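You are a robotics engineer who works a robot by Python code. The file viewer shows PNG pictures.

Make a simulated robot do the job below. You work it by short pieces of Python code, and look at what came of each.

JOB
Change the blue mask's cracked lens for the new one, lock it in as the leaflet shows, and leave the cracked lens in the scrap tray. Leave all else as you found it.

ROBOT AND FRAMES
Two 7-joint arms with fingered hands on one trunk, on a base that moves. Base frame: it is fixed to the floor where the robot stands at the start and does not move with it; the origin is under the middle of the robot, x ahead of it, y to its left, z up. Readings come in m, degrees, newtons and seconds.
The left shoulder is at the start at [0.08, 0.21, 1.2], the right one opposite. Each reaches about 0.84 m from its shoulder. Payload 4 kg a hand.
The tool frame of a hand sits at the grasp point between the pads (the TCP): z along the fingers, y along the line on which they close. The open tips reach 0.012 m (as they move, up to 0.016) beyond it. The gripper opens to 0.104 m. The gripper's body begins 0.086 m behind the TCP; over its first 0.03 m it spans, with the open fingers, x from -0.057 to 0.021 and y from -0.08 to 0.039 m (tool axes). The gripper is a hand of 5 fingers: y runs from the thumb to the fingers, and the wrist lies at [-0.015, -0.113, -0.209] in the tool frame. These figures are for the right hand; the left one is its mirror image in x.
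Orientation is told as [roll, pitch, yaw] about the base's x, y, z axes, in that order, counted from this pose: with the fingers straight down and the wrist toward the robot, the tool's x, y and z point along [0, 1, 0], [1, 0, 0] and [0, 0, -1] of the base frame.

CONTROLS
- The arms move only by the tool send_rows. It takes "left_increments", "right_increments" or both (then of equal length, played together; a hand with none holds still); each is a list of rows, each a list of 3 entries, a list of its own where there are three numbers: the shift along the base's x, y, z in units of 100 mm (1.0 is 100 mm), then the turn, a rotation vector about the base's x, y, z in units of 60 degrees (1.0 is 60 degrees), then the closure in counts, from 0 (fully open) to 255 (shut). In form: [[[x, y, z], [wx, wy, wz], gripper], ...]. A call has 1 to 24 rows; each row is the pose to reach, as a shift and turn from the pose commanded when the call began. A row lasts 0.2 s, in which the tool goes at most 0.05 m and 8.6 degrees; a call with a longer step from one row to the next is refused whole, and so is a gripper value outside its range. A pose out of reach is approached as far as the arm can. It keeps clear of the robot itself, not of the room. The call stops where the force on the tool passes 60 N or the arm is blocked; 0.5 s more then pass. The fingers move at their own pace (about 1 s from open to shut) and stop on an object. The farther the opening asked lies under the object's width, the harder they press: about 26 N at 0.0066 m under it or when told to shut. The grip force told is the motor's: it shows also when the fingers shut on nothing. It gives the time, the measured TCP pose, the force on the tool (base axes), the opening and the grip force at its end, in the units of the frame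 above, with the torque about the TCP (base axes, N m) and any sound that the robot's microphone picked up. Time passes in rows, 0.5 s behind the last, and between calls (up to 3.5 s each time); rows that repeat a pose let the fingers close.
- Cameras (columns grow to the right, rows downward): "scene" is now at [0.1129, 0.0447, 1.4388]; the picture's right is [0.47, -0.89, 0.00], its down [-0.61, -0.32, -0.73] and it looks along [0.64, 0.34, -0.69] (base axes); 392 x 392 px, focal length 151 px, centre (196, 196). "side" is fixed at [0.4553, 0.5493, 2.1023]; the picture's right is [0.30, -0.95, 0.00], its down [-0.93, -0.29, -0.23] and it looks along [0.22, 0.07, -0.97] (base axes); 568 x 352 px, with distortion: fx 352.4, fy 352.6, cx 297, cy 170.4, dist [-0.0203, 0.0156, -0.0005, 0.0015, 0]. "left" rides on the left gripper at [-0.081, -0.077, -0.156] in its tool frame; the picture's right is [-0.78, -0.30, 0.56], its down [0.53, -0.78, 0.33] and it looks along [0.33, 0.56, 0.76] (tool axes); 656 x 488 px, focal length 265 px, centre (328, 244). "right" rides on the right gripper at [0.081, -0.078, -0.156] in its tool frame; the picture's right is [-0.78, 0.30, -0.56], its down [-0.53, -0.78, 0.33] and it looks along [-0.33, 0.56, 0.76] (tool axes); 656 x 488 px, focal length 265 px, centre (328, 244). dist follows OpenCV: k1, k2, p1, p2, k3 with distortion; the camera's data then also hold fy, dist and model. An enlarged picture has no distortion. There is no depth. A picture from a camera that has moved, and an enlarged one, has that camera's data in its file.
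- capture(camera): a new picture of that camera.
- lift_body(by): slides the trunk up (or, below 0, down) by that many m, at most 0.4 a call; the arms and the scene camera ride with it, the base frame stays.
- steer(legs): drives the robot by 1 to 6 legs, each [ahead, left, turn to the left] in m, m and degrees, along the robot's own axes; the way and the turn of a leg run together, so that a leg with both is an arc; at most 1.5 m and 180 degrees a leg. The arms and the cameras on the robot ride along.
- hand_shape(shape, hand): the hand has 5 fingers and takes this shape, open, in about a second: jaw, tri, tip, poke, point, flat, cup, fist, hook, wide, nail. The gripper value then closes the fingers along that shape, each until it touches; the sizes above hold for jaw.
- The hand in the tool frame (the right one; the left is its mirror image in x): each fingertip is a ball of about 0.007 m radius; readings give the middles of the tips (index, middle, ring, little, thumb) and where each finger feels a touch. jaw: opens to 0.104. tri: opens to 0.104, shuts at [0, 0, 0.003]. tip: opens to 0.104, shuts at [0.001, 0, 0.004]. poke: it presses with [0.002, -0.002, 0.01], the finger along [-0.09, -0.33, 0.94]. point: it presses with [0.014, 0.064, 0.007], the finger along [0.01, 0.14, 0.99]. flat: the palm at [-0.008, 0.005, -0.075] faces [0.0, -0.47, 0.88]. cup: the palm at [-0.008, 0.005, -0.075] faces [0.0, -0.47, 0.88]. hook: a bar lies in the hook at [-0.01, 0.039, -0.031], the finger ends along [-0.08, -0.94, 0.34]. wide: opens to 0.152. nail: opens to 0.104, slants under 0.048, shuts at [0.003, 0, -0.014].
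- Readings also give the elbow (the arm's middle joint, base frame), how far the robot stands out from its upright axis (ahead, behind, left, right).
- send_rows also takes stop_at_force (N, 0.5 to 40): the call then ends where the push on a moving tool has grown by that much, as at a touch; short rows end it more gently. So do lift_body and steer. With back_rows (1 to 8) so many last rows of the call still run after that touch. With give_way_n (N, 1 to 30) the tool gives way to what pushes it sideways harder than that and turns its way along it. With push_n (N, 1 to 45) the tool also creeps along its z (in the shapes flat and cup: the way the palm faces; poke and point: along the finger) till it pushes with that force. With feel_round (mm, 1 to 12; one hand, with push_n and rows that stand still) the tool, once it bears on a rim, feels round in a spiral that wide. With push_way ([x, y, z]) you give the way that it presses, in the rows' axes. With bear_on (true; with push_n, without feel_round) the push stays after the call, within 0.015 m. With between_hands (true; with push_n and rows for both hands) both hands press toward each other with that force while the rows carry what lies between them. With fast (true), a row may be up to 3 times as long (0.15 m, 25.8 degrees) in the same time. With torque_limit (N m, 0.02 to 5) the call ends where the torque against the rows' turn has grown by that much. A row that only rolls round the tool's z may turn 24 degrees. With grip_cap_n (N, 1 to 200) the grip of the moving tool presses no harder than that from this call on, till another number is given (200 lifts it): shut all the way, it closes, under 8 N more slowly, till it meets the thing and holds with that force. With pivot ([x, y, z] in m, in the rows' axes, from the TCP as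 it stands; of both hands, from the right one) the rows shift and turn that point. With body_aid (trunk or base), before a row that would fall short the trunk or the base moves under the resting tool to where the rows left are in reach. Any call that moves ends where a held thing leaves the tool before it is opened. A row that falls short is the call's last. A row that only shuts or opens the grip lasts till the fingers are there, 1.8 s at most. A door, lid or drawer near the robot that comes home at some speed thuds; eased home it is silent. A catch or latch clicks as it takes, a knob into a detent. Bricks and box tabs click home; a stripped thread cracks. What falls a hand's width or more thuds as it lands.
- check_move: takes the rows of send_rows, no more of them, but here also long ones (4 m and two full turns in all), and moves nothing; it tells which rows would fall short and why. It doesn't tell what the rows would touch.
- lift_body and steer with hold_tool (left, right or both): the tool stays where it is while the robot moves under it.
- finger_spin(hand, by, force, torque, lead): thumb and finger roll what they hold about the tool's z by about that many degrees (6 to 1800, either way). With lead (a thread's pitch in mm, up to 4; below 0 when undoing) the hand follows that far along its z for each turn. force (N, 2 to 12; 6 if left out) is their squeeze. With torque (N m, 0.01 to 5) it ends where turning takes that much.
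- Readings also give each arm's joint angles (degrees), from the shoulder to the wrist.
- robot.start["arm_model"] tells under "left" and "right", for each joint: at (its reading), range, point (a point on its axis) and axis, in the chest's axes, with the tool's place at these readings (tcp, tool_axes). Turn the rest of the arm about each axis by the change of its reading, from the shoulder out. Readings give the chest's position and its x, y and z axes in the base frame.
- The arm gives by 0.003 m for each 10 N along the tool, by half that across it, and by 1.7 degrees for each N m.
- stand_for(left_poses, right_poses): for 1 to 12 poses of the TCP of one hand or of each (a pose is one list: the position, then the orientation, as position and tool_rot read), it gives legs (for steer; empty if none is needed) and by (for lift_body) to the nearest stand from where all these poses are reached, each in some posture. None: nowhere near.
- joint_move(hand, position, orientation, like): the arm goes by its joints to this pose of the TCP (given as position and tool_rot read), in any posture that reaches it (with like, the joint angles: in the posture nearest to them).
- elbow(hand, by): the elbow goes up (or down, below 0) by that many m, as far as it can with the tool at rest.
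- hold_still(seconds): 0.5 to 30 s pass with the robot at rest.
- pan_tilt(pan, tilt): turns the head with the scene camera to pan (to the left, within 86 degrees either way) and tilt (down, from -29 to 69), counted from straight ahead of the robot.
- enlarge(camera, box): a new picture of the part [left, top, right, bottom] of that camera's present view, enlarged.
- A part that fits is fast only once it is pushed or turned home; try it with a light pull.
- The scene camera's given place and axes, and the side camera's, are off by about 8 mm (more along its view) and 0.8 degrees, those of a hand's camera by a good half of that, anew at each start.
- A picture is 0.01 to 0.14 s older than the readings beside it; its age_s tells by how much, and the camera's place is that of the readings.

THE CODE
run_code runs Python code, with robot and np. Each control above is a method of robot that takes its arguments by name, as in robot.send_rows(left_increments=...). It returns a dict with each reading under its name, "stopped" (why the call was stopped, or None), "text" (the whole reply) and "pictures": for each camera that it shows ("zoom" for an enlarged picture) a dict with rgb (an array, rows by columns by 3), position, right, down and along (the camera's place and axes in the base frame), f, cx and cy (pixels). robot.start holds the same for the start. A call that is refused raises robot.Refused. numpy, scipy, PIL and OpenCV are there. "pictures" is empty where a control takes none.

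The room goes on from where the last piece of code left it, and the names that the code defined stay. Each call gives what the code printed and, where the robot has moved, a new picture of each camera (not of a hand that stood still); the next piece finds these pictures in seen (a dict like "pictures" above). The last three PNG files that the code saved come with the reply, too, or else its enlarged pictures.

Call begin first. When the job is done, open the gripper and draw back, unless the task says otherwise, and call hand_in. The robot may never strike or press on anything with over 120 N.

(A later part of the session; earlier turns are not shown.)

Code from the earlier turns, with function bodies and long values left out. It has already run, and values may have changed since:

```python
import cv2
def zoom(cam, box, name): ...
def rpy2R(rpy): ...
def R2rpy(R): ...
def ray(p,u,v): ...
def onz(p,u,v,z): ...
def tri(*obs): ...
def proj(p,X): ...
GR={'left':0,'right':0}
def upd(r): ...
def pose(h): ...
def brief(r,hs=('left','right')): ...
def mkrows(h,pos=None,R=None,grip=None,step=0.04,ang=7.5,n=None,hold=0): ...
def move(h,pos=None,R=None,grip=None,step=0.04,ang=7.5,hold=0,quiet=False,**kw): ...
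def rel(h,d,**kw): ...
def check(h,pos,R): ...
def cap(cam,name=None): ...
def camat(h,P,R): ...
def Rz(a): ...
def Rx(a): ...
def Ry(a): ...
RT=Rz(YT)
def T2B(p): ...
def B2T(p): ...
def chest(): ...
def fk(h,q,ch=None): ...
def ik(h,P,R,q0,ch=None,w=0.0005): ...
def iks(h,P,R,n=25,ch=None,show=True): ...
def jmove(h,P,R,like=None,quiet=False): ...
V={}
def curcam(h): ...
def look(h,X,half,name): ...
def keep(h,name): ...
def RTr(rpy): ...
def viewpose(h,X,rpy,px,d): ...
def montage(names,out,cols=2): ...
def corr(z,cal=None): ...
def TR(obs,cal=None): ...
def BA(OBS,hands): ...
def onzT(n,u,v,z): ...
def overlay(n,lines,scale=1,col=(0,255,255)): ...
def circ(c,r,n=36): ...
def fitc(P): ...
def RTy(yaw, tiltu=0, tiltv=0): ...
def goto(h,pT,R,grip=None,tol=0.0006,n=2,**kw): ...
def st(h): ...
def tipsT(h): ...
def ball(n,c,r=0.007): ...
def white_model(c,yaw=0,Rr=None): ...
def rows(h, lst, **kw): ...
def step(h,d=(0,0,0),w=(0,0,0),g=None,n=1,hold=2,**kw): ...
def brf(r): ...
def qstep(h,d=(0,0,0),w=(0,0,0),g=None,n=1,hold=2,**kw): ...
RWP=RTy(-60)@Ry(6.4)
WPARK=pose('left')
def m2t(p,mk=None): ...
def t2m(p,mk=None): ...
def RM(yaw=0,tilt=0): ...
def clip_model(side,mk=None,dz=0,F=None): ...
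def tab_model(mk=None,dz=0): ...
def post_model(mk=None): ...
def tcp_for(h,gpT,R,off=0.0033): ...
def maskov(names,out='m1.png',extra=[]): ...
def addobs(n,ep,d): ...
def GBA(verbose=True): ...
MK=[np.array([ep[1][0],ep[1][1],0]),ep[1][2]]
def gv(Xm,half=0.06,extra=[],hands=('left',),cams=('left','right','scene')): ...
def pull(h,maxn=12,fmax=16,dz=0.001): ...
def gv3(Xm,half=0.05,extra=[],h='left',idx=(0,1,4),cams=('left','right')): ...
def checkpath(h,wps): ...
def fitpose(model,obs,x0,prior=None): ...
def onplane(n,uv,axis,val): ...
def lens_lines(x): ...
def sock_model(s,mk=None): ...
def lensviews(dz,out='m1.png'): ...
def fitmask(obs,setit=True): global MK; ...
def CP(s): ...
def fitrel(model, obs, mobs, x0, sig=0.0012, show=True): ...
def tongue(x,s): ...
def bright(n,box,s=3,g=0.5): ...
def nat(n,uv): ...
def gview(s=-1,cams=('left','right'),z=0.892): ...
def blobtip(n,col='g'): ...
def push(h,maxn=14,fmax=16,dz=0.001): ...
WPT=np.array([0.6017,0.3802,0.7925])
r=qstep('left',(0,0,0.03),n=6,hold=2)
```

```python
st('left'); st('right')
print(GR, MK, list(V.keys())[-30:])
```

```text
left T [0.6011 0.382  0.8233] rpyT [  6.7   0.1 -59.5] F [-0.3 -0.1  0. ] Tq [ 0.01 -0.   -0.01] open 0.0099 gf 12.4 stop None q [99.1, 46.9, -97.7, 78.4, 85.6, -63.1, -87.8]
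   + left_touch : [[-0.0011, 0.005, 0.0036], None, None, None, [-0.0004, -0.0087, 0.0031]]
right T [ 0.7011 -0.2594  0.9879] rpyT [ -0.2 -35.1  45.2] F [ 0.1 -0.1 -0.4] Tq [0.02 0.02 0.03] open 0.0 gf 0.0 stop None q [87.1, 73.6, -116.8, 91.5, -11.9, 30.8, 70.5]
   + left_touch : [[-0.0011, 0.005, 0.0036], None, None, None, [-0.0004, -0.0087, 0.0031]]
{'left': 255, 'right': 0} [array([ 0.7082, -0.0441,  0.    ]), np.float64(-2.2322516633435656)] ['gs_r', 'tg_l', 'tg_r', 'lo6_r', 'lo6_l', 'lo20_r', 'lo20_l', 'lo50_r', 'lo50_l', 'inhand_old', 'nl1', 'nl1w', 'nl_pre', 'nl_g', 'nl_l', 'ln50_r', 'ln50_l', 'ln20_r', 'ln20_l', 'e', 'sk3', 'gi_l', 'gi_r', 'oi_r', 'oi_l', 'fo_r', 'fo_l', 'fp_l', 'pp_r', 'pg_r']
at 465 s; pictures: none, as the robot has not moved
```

```python
for n in ['wg_l','wp_l','wg_r','wp_r']:
    print(n,B2T(V[n]['P']),R2rpy(RT.T@V[n]['R']).round(1))
r=goto('left',(0.601,0.382,0.93),RWP,n=0)
r=goto('left',(0.62,0.33,1.06),RWP,n=0)
```

```text
wg_l [ 0.7247 -0.0454  0.9868] [ -0.1   0.2 -93.6]
wp_l [ 0.7236 -0.047   1.0109] [  0.    0.2 -93.6]
wg_r [ 0.7001 -0.2368  1.0199] [ -0.1 -25.1  35.1]
wp_r [ 0.6988 -0.2586  0.9916] [ -0.1 -35.1  44.8]
left T [0.6035 0.3827 0.9282] rpyT [  6.7   0.1 -59.9] F [1.1 0.6 0.2] Tq [ 0.02 -0.01  0.01] open 0.0099 gf 12.0 stop None q [99.3, 57.0, -91.6, 91.5, 90.2, -70.9, -75.3]
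   + left_touch : [[-0.0004, 0.0047, 0.0038], None, None, None, [-0.0002, -0.0084, 0.0027]]
left T [0.6188 0.3285 1.0624] rpyT [  6.    0.  -60.5] F [ 0.4 -0.   0.8] Tq [-0.02 -0.02  0.  ] open 0.01 gf 11.8 stop None q [90.7, 69.7, -78.8, 104.7, 97.6, -77.3, -52.4]
   + left_touch : [[-0.0013, 0.0055, 0.0039], None, None, None, [-0.0002, -0.0093, 0.0028]]
at 468 s; pictures: scene, left, side
```

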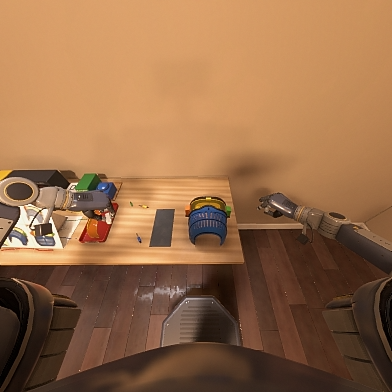

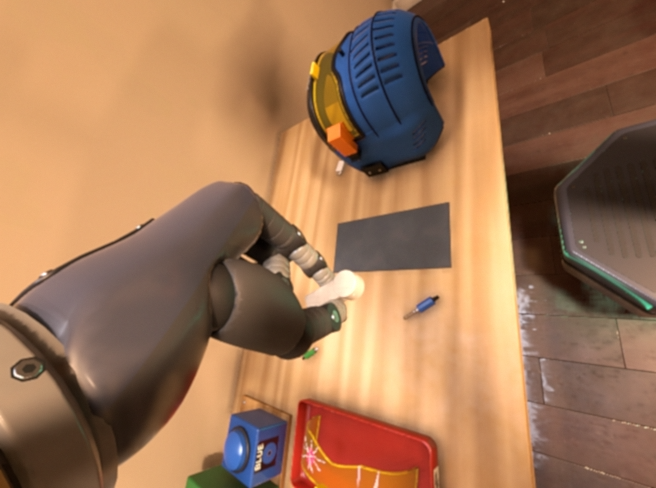

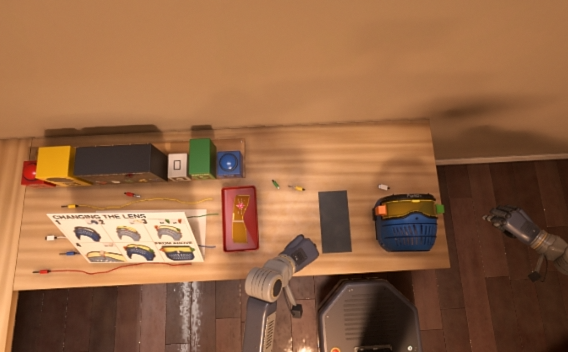

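```python
pT=m2t((0.0135,0,1.06))
r=goto('left',pT,RM(-90,0),n=0,step=0.03,ang=5)
r=goto('left',m2t((0.0135,0,1.025)),RM(-90,0),n=1,step=0.015)
X=T2B(m2t((0.008,0,0.995)))
look('left',X,0.05,'h1_l'); look('right',X,0.05,'h1_r')
montage(['h1_l','h1_r','wp_l','wp_r'],'m1.png')
```

```text
left T [ 0.7222 -0.0457  1.0581] rpyT [  0.4   0.2 -92.1] F [-0.4 -0.2  0.6] Tq [-0.02 -0.03  0.01] open 0.0084 gf 11.4 stop None q [16.9, 77.1, -77.5, 71.7, 97.7, -69.1, -42.8]
   + left_touch : [[-0.0013, 0.0053, 0.0044], None, None, None, [-0.0005, -0.0095, 0.0031]]
left T [ 0.7221 -0.0451  1.0232] rpyT [  0.   -0.1 -92. ] F [-0.2  0.8  0.9] Tq [ 0.03 -0.01  0.02] open 0.0084 gf 12.0 stop None q [17.2, 72.9, -78.7, 71.0, 95.4, -67.0, -45.2]
   + left_touch : [[-0.0014, 0.0046, 0.0031], None, None, None, [-0.0016, -0.0085, 0.0037]]
at 473 s; pictures: scene, left, side, h1_l.png, h1_r.png, m1.png
```

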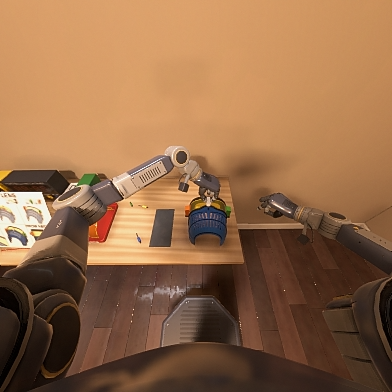

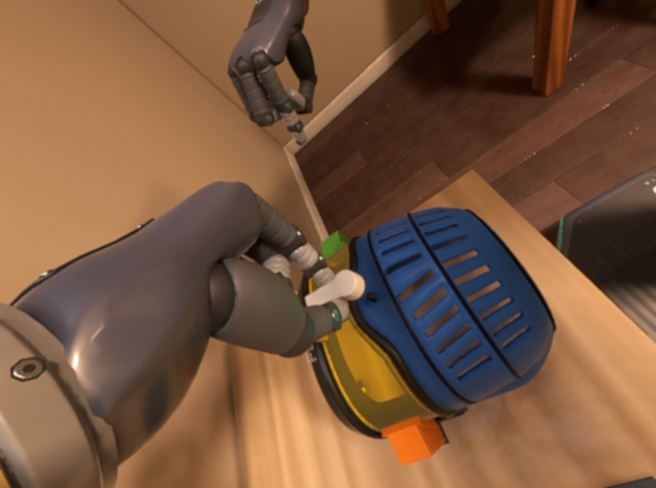

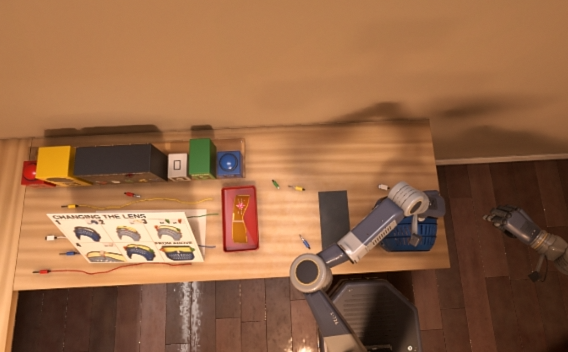

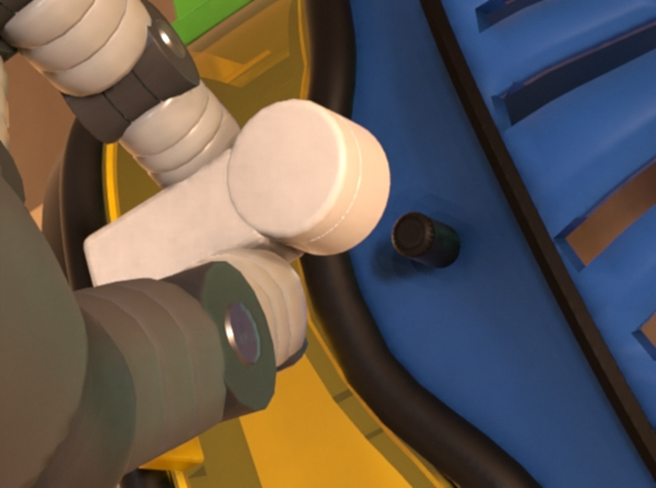

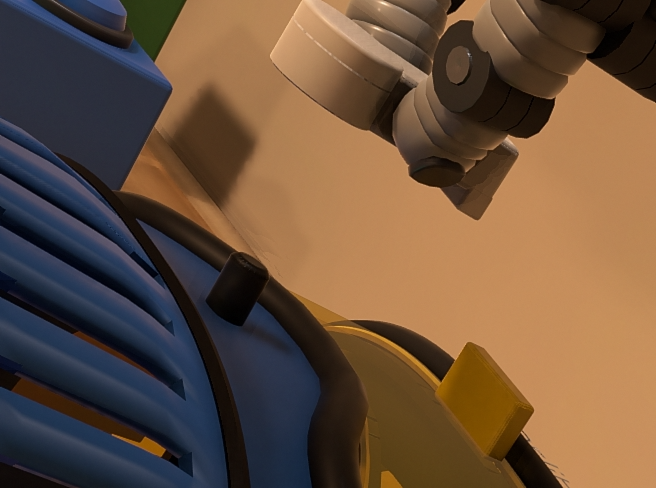

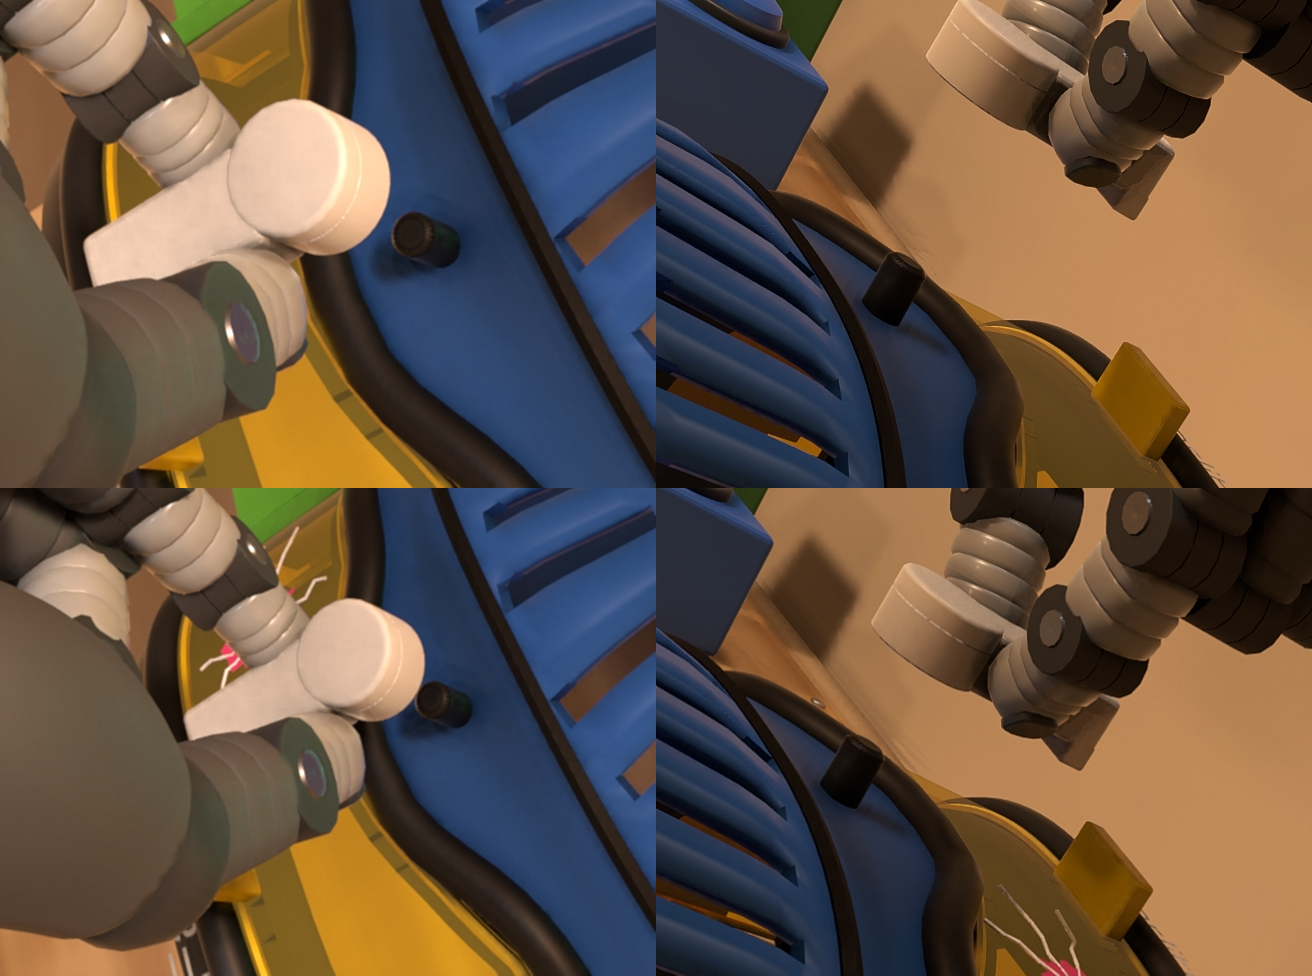

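```python
r=qstep('left',(0,0,-0.012),n=2); st('left')
def samebox(name,ref):
    z=V[ref]; print(ref,{k:(v if np.ndim(v)==0 else None) for k,v in z.items() if k in('f','cx','cy')})
samebox('', 'wp_l'); samebox('','wp_r'); samebox('','h1_l'); samebox('','h1_r')
X=T2B(m2t((0.008,0,0.993)))
look('left',X,0.05,'h2_l'); look('right',X,0.05,'h2_r')
montage(['h2_l','h2_r','wp_l','wp_r'],'m1.png')
```

```text
L [ 0.7209 -0.0451  1.0123] [-0.1 -0.1 -0.1] 0.0086 12.0 | R [ 0.7019 -0.2617  0.9888] [-0.3 -0.4 -0.3] 0.0 0.0 | None {}
left T [ 0.7209 -0.0451  1.0123] rpyT [  0.   -0.1 -92. ] F [-0.1 -0.1 -0.1] Tq [-0.01  0.01  0.04] open 0.0086 gf 12.0 stop None q [17.3, 71.5, -79.2, 70.8, 94.7, -66.2, -45.9]
   + left_touch : [[-0.0021, 0.0056, 0.0041], None, None, None, [-0.0011, -0.0085, 0.0025]]
wp_l {'f': 1087.3, 'cx': 282.9, 'cy': 16.5}
wp_r {'f': 1596.0, 'cx': 956.9, 'cy': 872.9}
h1_l {'f': 1369.8, 'cx': 201.4, 'cy': -34.9}
h1_r {'f': 1578.2, 'cx': 994.5, 'cy': 904.6}
at 474 s; pictures: scene, left, side, h2_l.png, h2_r.png, m1.png
```

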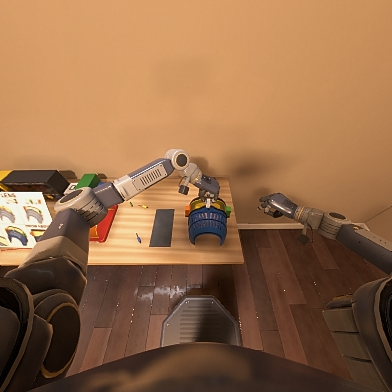

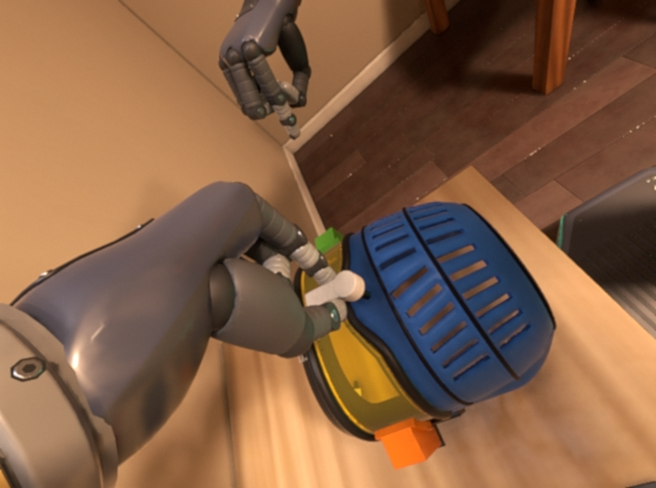

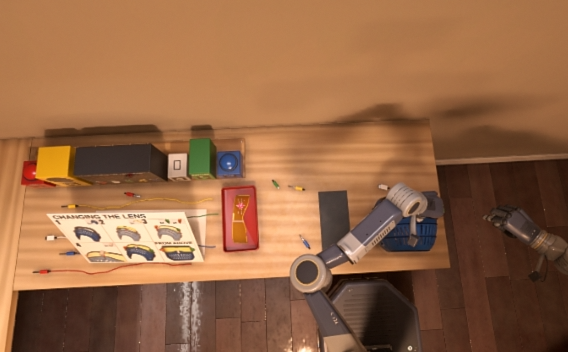

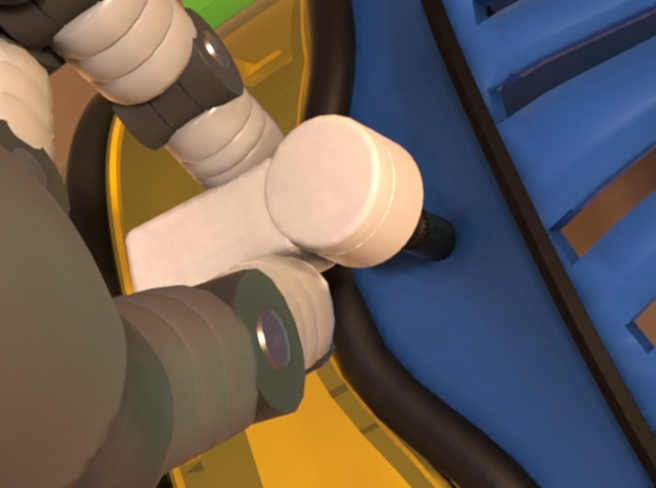

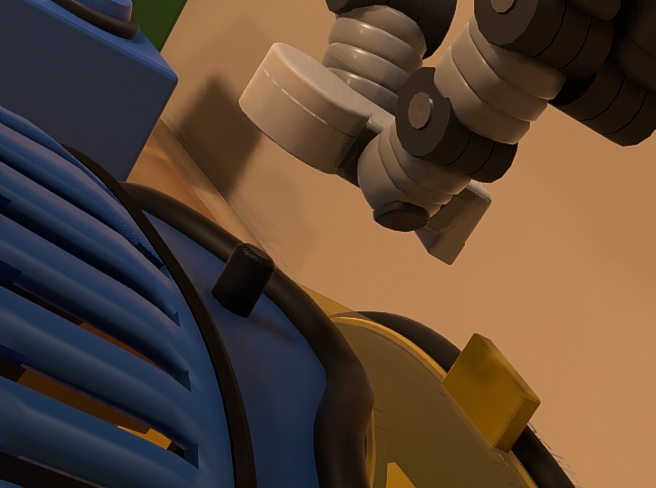

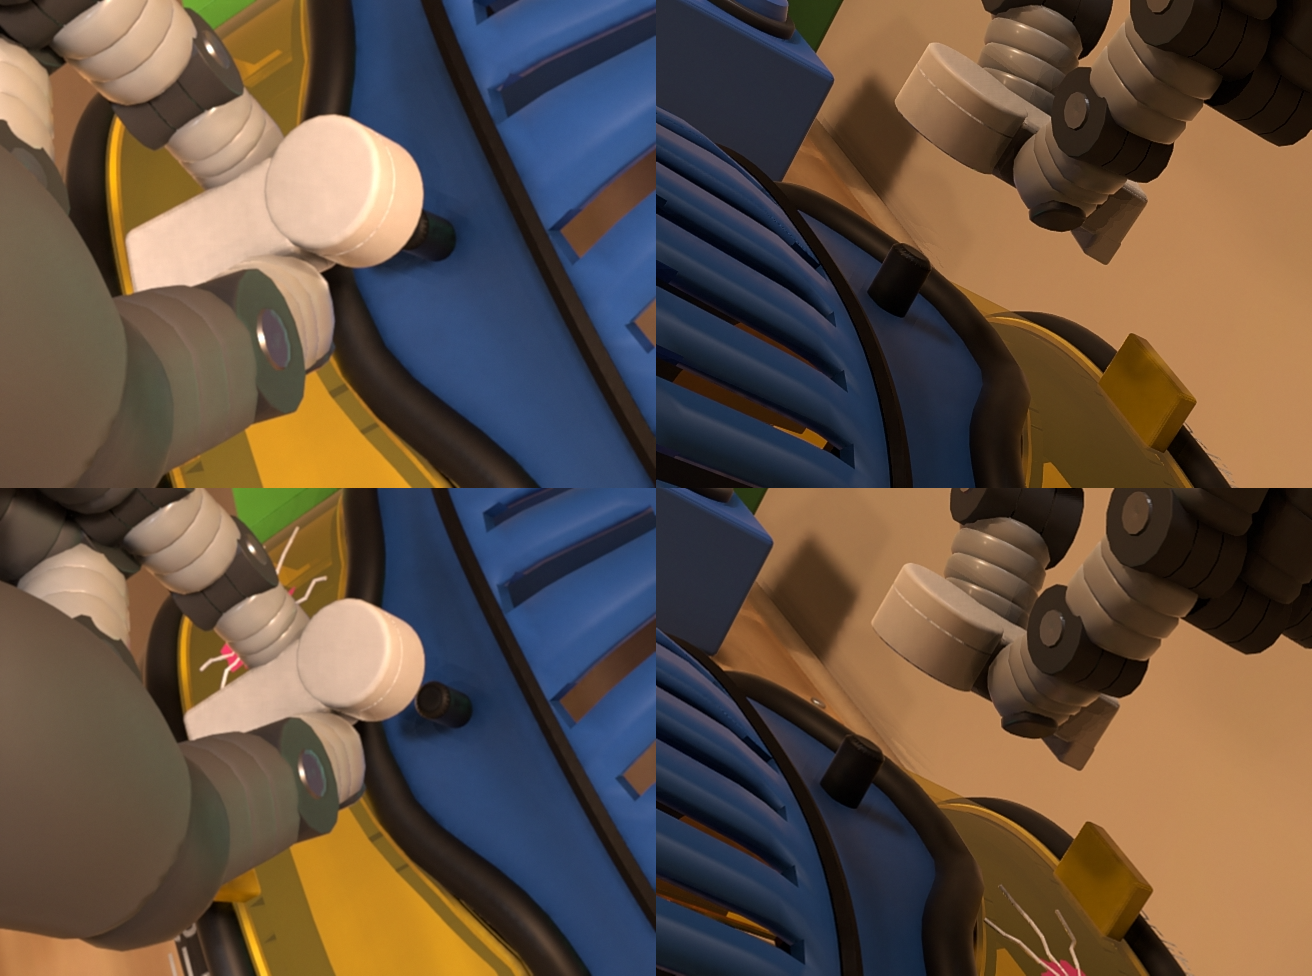

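```python
post=TR({'h1_l':(412,235),'h1_r':(251,264)}); print('post',post)
knob=TR({'h2_l':(322,183),'h2_r':(323,82)}); print('knob',knob)
postw=TR({'wp_l':(434,211),'wp_r':(208,258)}); print('post wp',postw)
knobw=TR({'wp_l':(345,167),'wp_r':(298,112)}); print('knob wp',knobw)
def crop(n,box,s=3,g=1.0):
    im=V[n]['rgb'][box[1]:box[3],box[0]:box[2]].astype(float)
    im=(255*(im/255)**g).clip(0,255).astype(np.uint8)
    return cv2.resize(im,None,fx=s,fy=s,interpolation=cv2.INTER_CUBIC)
montage([crop('h2_l',(240,90,480,330),3,0.8),crop('h2_r',(190,30,490,330),2.4,0.6),crop('wp_l',(270,90,510,330),3,0.8),crop('wp_r',(150,50,450,350),2.4,0.6)],'m1.png')
```

```text
post (array([0.6779, 0.213 , 0.9829]), [0.0001, 0.0001])
knob (array([0.6733, 0.213 , 1.0148]), [0.0004, 0.0004])
post wp (array([0.6781, 0.2113, 0.9816]), [0.0002, 0.0002])
knob wp (array([0.6786, 0.2099, 1.0123]), [0.0002, 0.0002])
at 474 s; pictures: m1.png
```

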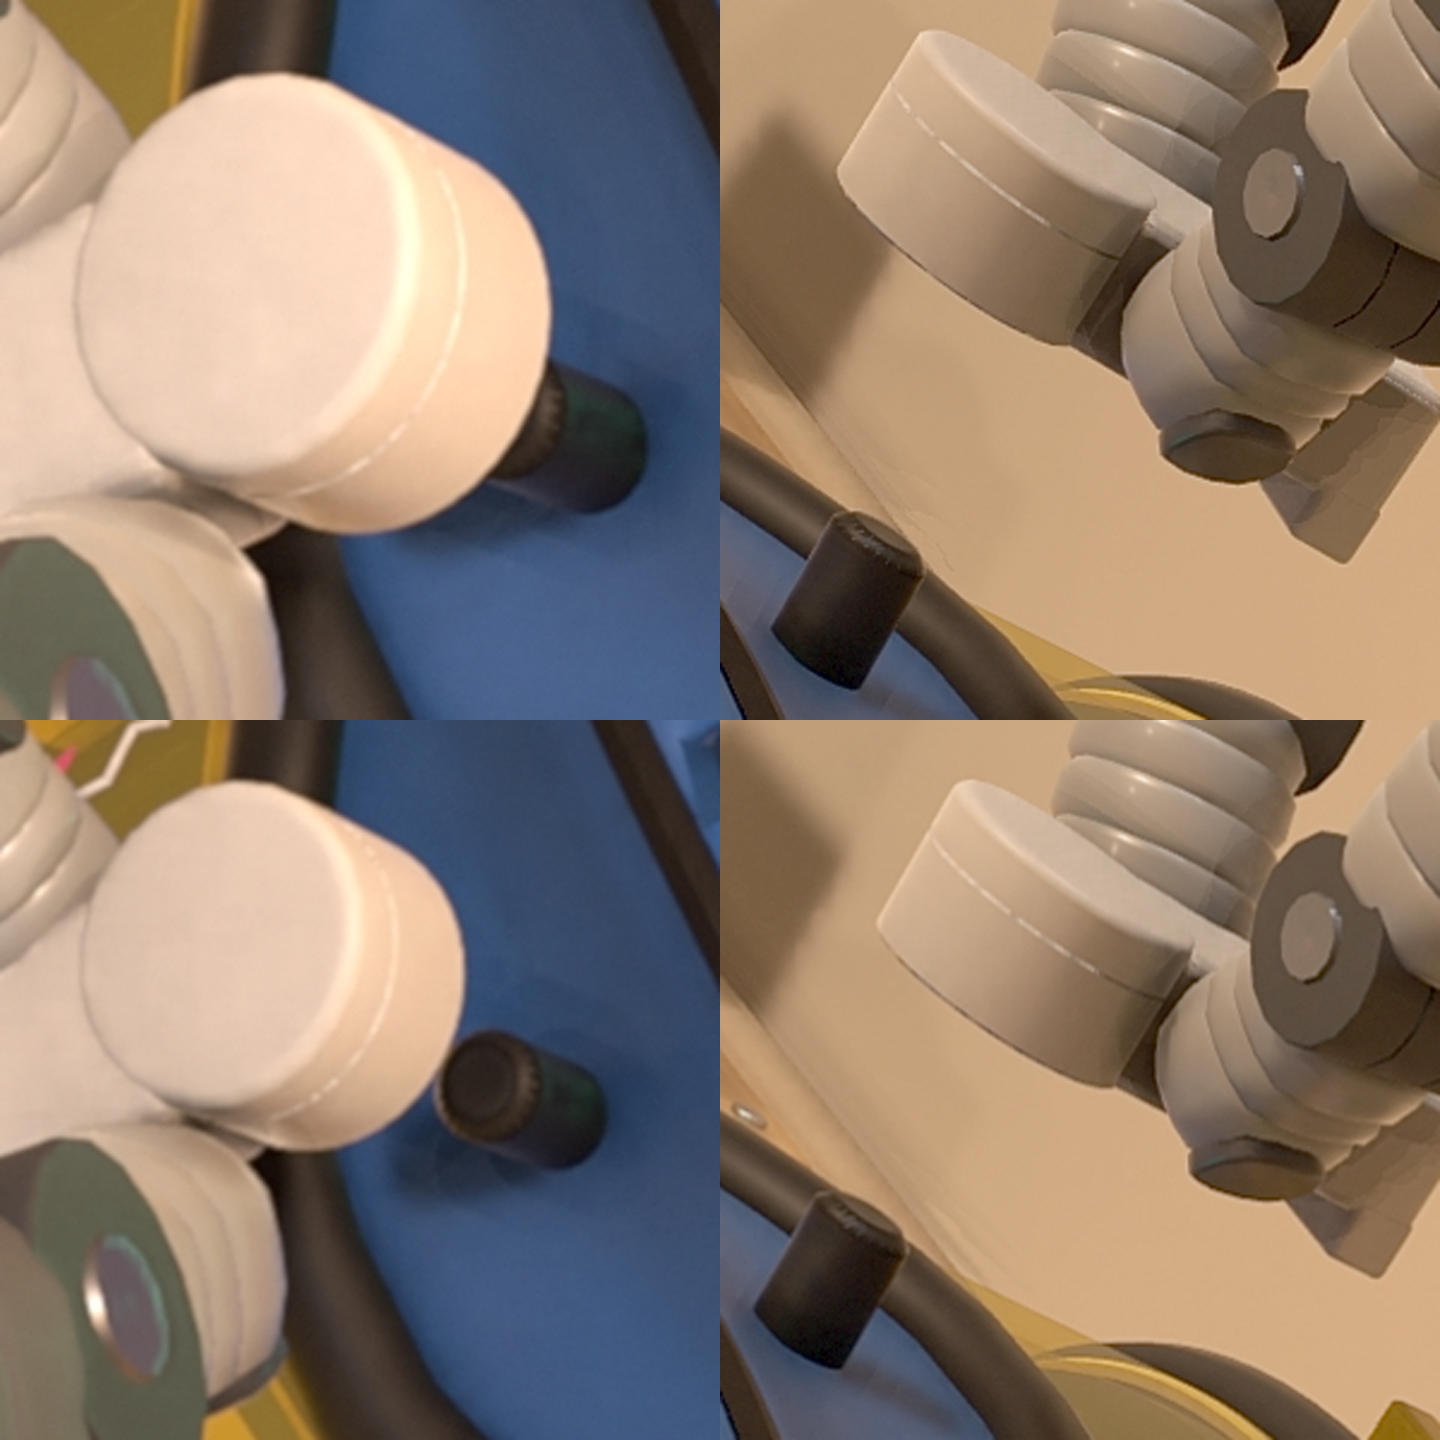

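```python
p2=B2T(TR({'h2_l':(406.5,226),'h2_r':(257.5,255)})[0]); k2=B2T(TR({'h2_l':(321,180.7),'h2_r':(323.3,80.5)})[0])
pw=B2T(TR({'wp_l':(431.7,211),'wp_r':(210.8,258.3)})[0]); kw_=B2T(TR({'wp_l':(343.3,165),'wp_r':(299,111)})[0])
print('now',p2,k2,k2-p2); print('ref',pw,kw_,kw_-pw)
ims=[overlay(n,white_model(k2,MK[1])+[circ(p2,0.003),[p2,p2+np.array([0,0,0.035])]]) for n in ('h2_l','h2_r')]
ims+=[overlay(n,white_model(kw_,MK[1])+[circ(pw,0.003),[pw,pw+np.array([0,0,0.035])]]) for n in ('wp_l','wp_r')]
montage(ims,'m1.png')
```

```text
now [ 0.7083 -0.045   0.9831] [ 0.7048 -0.0426  1.0151] [-0.0035  0.0024  0.032 ]
ref [ 0.7091 -0.0459  0.9818] [ 0.7086 -0.0475  1.0126] [-0.0004 -0.0016  0.0307]
at 474 s; pictures: m1.png
```

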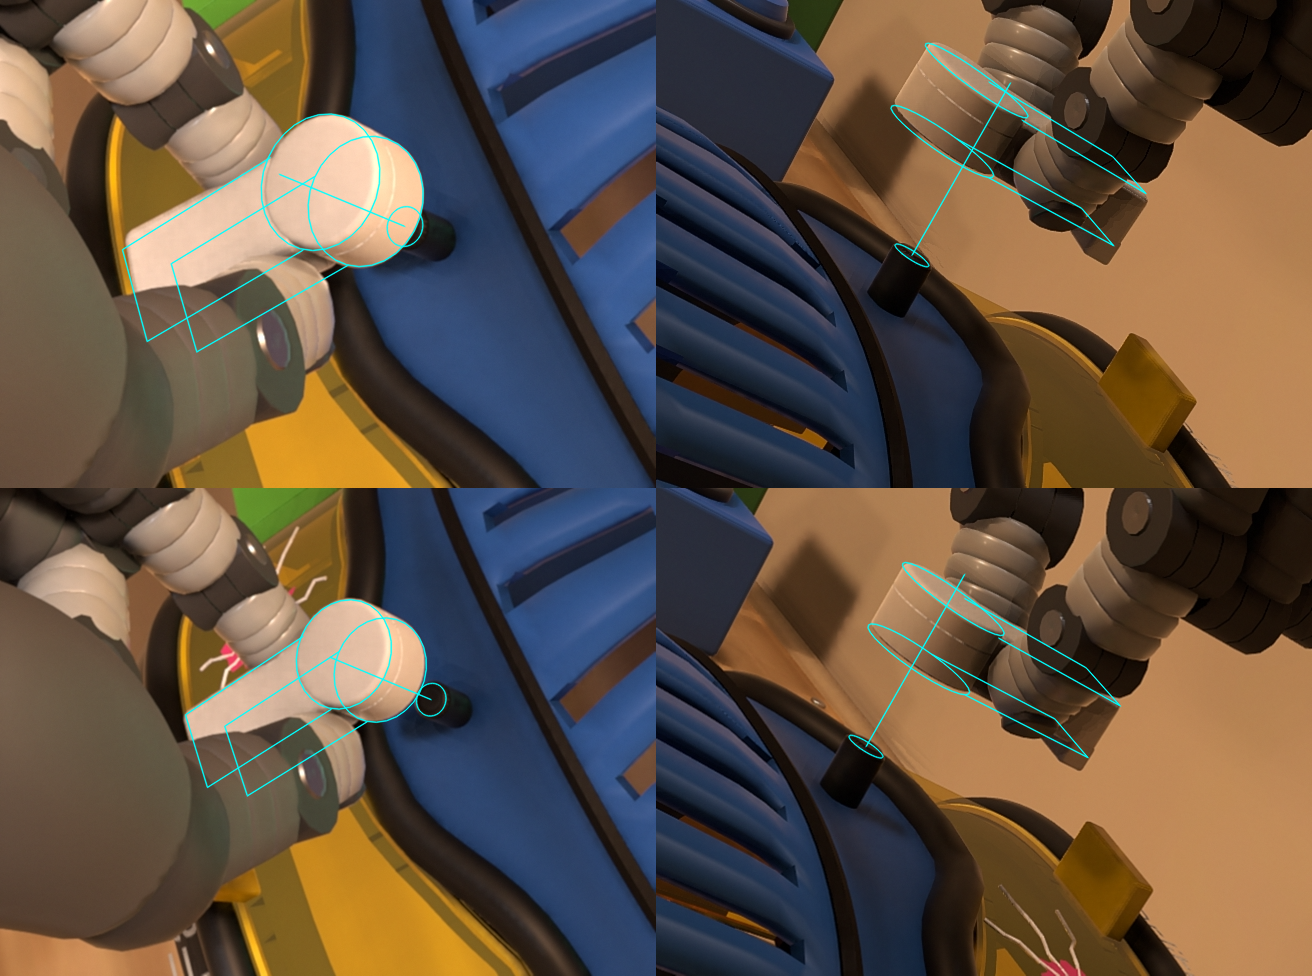

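```python
r=qstep('left',(0.0033,-0.0018,0.002),w=(0,0,3.5),n=2); st('left')
X=T2B(m2t((0.008,0,0.993)))
look('left',X,0.05,'h3_l'); look('right',X,0.05,'h3_r')
montage([crop('h3_l',(230,80,470,320),3,0.8),crop('h3_r',(190,30,490,330),2.4,0.6)],'m1.png')
```

```text
L [ 0.7233 -0.0464  1.0145] [ 0.3 -0.1 -0.1] 0.0092 12.0 | R [ 0.7019 -0.2617  0.9889] [ 0.2 -0.1  0.1] 0.0 0.0 | None {}
left T [ 0.7233 -0.0464  1.0145] rpyT [  0.4   0.2 -88.9] F [ 0.3 -0.1 -0.1] Tq [-0.02  0.03  0.01] open 0.0092 gf 12.0 stop None q [17.7, 72.6, -80.4, 72.0, 93.7, -63.9, -41.7]
   + left_touch : [[-0.0011, 0.0045, 0.0047], None, None, None, [-0.0005, -0.0082, 0.0025]]
at 475 s; pictures: scene, left, side, h3_l.png, h3_r.png, m1.png
```

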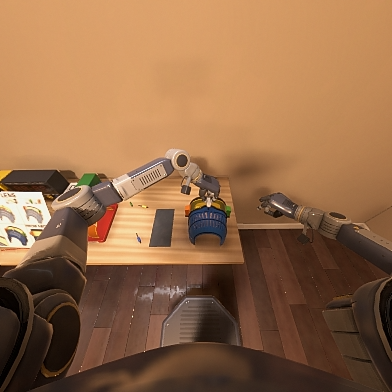

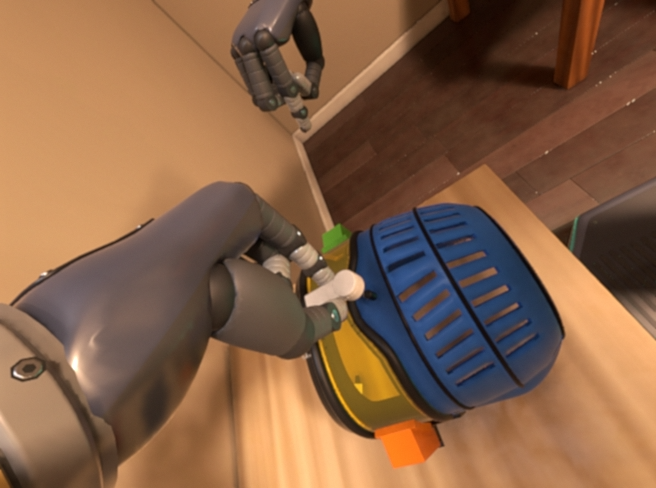

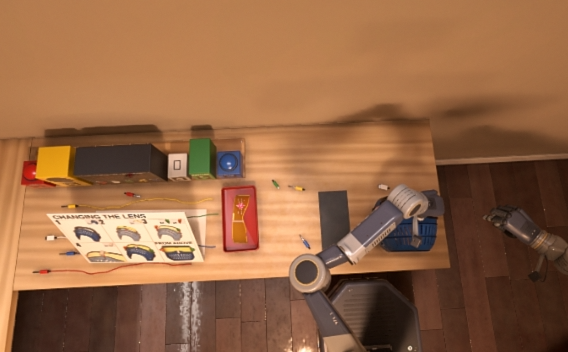

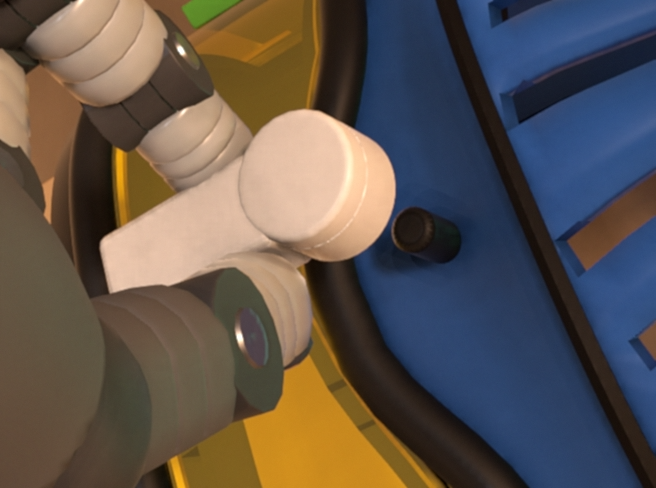

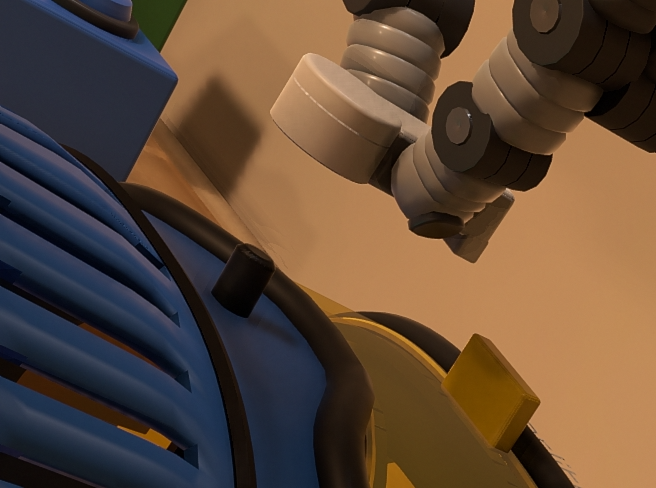

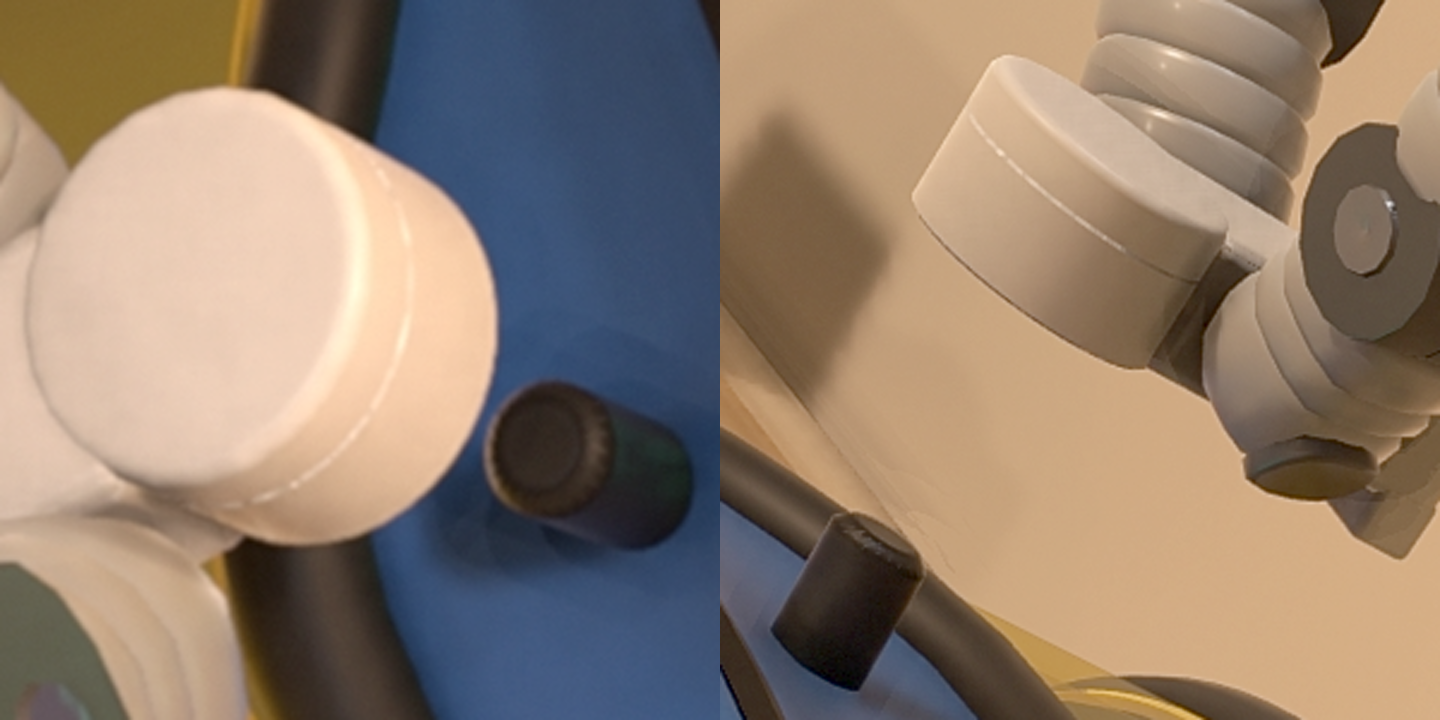

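```python
p3=B2T(TR({'h3_l':(411,229),'h3_r':(257.5,255)})[0]); k3=B2T(TR({'h3_l':(294.7,176),'h3_r':(354.2,91)})[0])
print('now',p3,k3,k3-p3)
ims=[overlay(n,white_model(k3,MK[1])+[circ(p3,0.003),[p3,p3+np.array([0,0,0.035])]]) for n in ('h3_l','h3_r')]
montage(ims,'m1.png')
```

```text
now [ 0.7091 -0.0444  0.9831] [ 0.7089 -0.0451  1.0169] [-0.0002 -0.0007  0.0337]
at 475 s; pictures: m1.png
```

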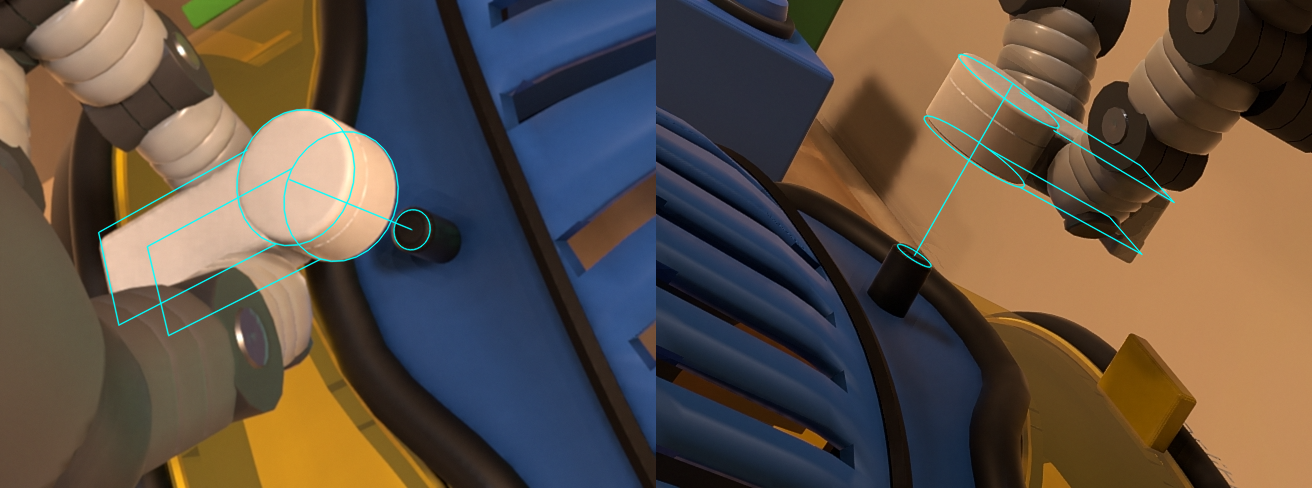

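```python
r=qstep('left',(0.0002,0.0004,-0.0187),w=(0,1.2,0),n=6,stop_at_force=2.5); st('left')
X=T2B(m2t((0.008,0,0.988)))
look('left',X,0.05,'h4_l'); look('right',X,0.04,'h4_r')
montage(['h4_l','h4_r','wg_l','wg_r'],'m1.png')
```

```text
L [ 0.7245 -0.0463  0.9955] [ 0.2 -0.1  0.1] 0.0092 11.4 | R [ 0.702  -0.2616  0.9888] [ 0.3 -0.1  0.2] 0.0 0.1 | None {}
left T [ 0.7245 -0.0463  0.9955] rpyT [ -0.9   0.1 -88.9] F [ 0.2 -0.1  0.1] Tq [ 0.01 -0.    0.01] open 0.0092 gf 11.4 stop None q [17.2, 70.6, -80.7, 69.8, 93.6, -63.7, -43.6]
   + left_touch : [[-0.0009, 0.0059, 0.0038], None, None, None, [-0.0001, -0.0085, 0.0025]]
at 477 s; pictures: scene, left, side, h4_l.png, h4_r.png, m1.png
```

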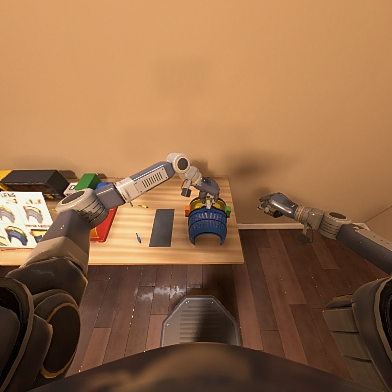

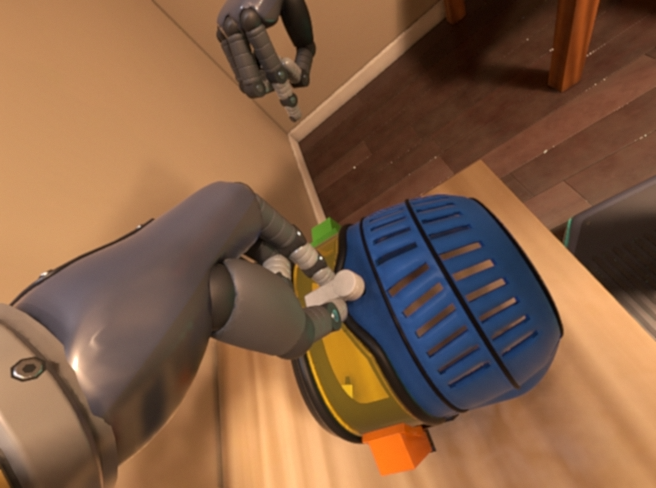

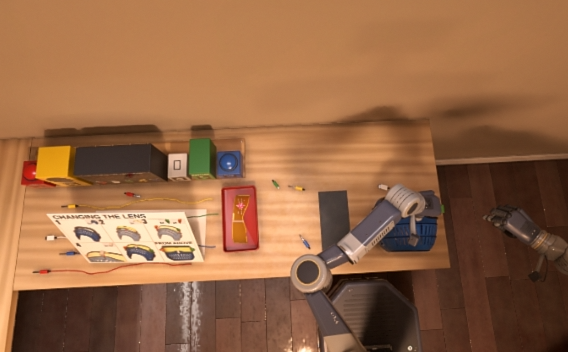

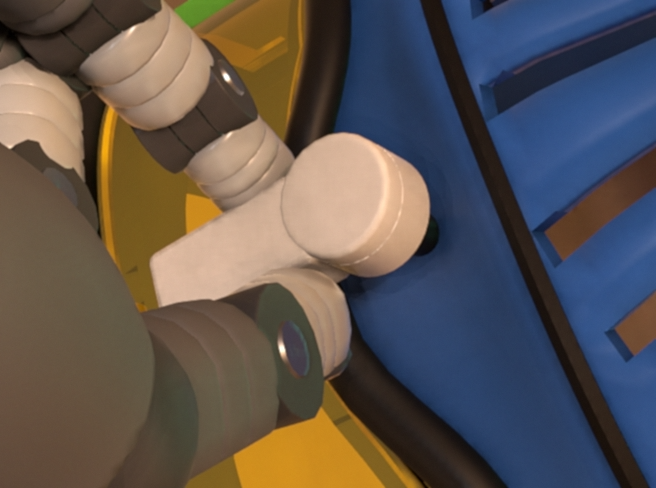

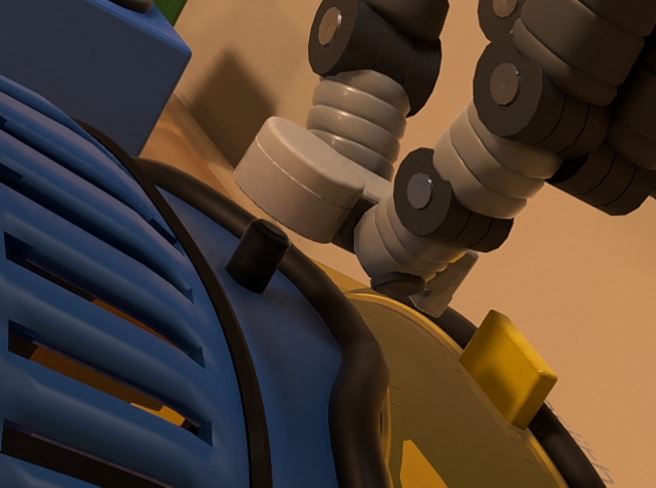

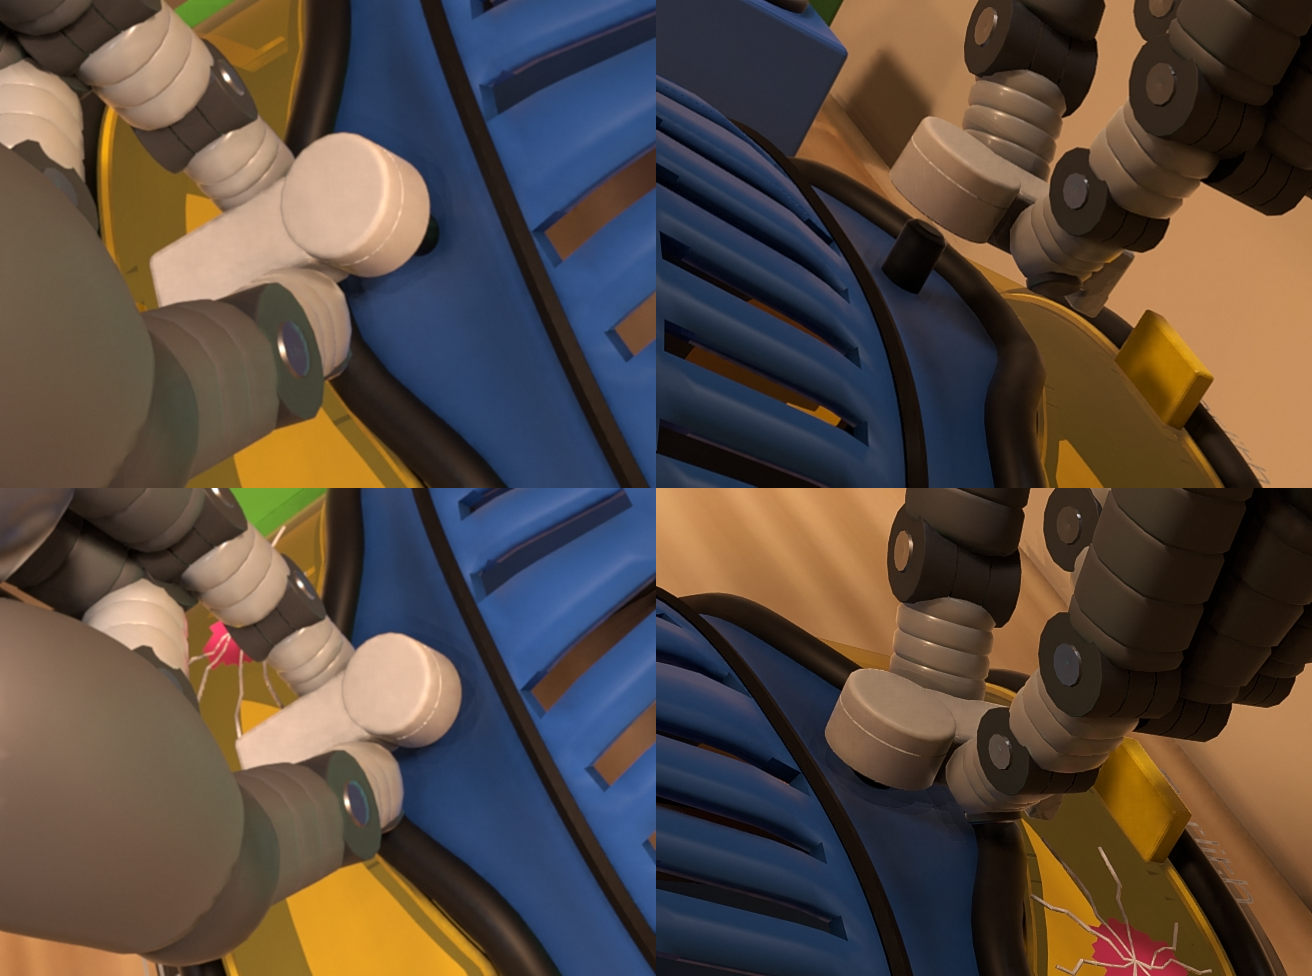

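```python
r=qstep('left',(0,0,-0.001),grip_cap_n=18)
r=push('left',maxn=11,fmax=8); st('left')
look('left',X,0.05,'h5_l'); look('right',X,0.04,'h5_r')
montage(['h5_l','h5_r','wg_l','wg_r'],'m1.png')
```

```text
L [ 0.7254 -0.0457  0.9944] [ 0.2 -0.1  0. ] 0.0074 17.9 | R [ 0.702  -0.2616  0.9888] [ 0.   0.4 -0.2] 0.0 0.1 | None {}
  L [ 0.7245 -0.0453  0.9944] [-0.   0.2 -0.1] 0.0071 17.6 | R [ 0.702  -0.2616  0.9888] [ 0.1 -0.4  0.4] 0.0 0.0 | None {}
  L [ 0.7246 -0.0467  0.9924] [-0.2 -0.2  0.1] 0.0071 18.5 | R [ 0.702  -0.2616  0.9888] [-0.5  0.1  0.4] 0.0 0.1 | None {}
  L [ 0.7246 -0.0465  0.9926] [ 0.2  0.  -0.1] 0.007 17.7 | R [ 0.702  -0.2616  0.9888] [-0.3 -0.2  0.2] 0.0 0.1 | None {}
  L [ 0.7232 -0.0459  0.9916] [-0.3  0.2 -0.3] 0.0067 17.7 | R [ 0.702  -0.2616  0.9888] [ 0.5 -0.4  0.1] 0.0 0.0 | None {}
  L [ 0.7239 -0.0464  0.9894] [-0.6  0.4 -0.3] 0.0067 17.7 | R [ 0.702  -0.2616  0.9888] [-0.1 -0.1 -0.1] 0.0 0.0 | None {}
  L [ 0.7244 -0.0458  0.9901] [-0.2 -0.4 -0. ] 0.0067 18.0 | R [ 0.702  -0.2616  0.9888] [-0.2  0.5 -0.1] 0.0 0.1 | None {}
  L [ 0.7248 -0.0462  0.9887] [-0.4 -0.2 -0.1] 0.0067 17.8 | R [ 0.7019 -0.2616  0.9888] [-0.2 -0.2  0.1] 0.0 0.0 | None {}
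  L [ 0.7246 -0.0472  0.987 ] [-0.1  0.3  0.5] 0.0068 18.5 | R [ 0.702  -0.2616  0.9888] [0.  0.1 0.1] 0.0 0.0 | None {}
  L [ 0.7251 -0.0464  0.9868] [-0.1  0.6  0.4] 0.0067 18.1 | R [ 0.7018 -0.2616  0.9889] [ 0.2 -0.3 -0.1] 0.0 0.1 | None {}
  L [ 0.7252 -0.0466  0.9866] [0.1 0.4 3.2] 0.0067 18.2 | R [ 0.7017 -0.2615  0.9889] [ 0.2 -0.1 -0.2] 0.0 0.1 | None {}
  L [ 0.7252 -0.0469  0.9865] [-0.3  0.6  4.9] 0.0067 18.0 | R [ 0.7016 -0.2615  0.989 ] [-0.6  0.1  0.3] 0.0 0.1 | None {}
pushed 0.011000000000000003
left T [ 0.7252 -0.0469  0.9865] rpyT [ -0.9  -0.1 -88.9] F [-0.3  0.6  4.9] Tq [0.   0.03 0.01] open 0.0067 gf 18.0 stop None q [16.9, 69.3, -80.8, 68.9, 93.1, -62.9, -44.6]
   + left_touch : [[-0.002, 0.0065, 0.0056], None, None, None, [-0.0007, -0.0094, 0.0031]]
at 486 s; pictures: scene, left, side, h5_l.png, h5_r.png, m1.png
```

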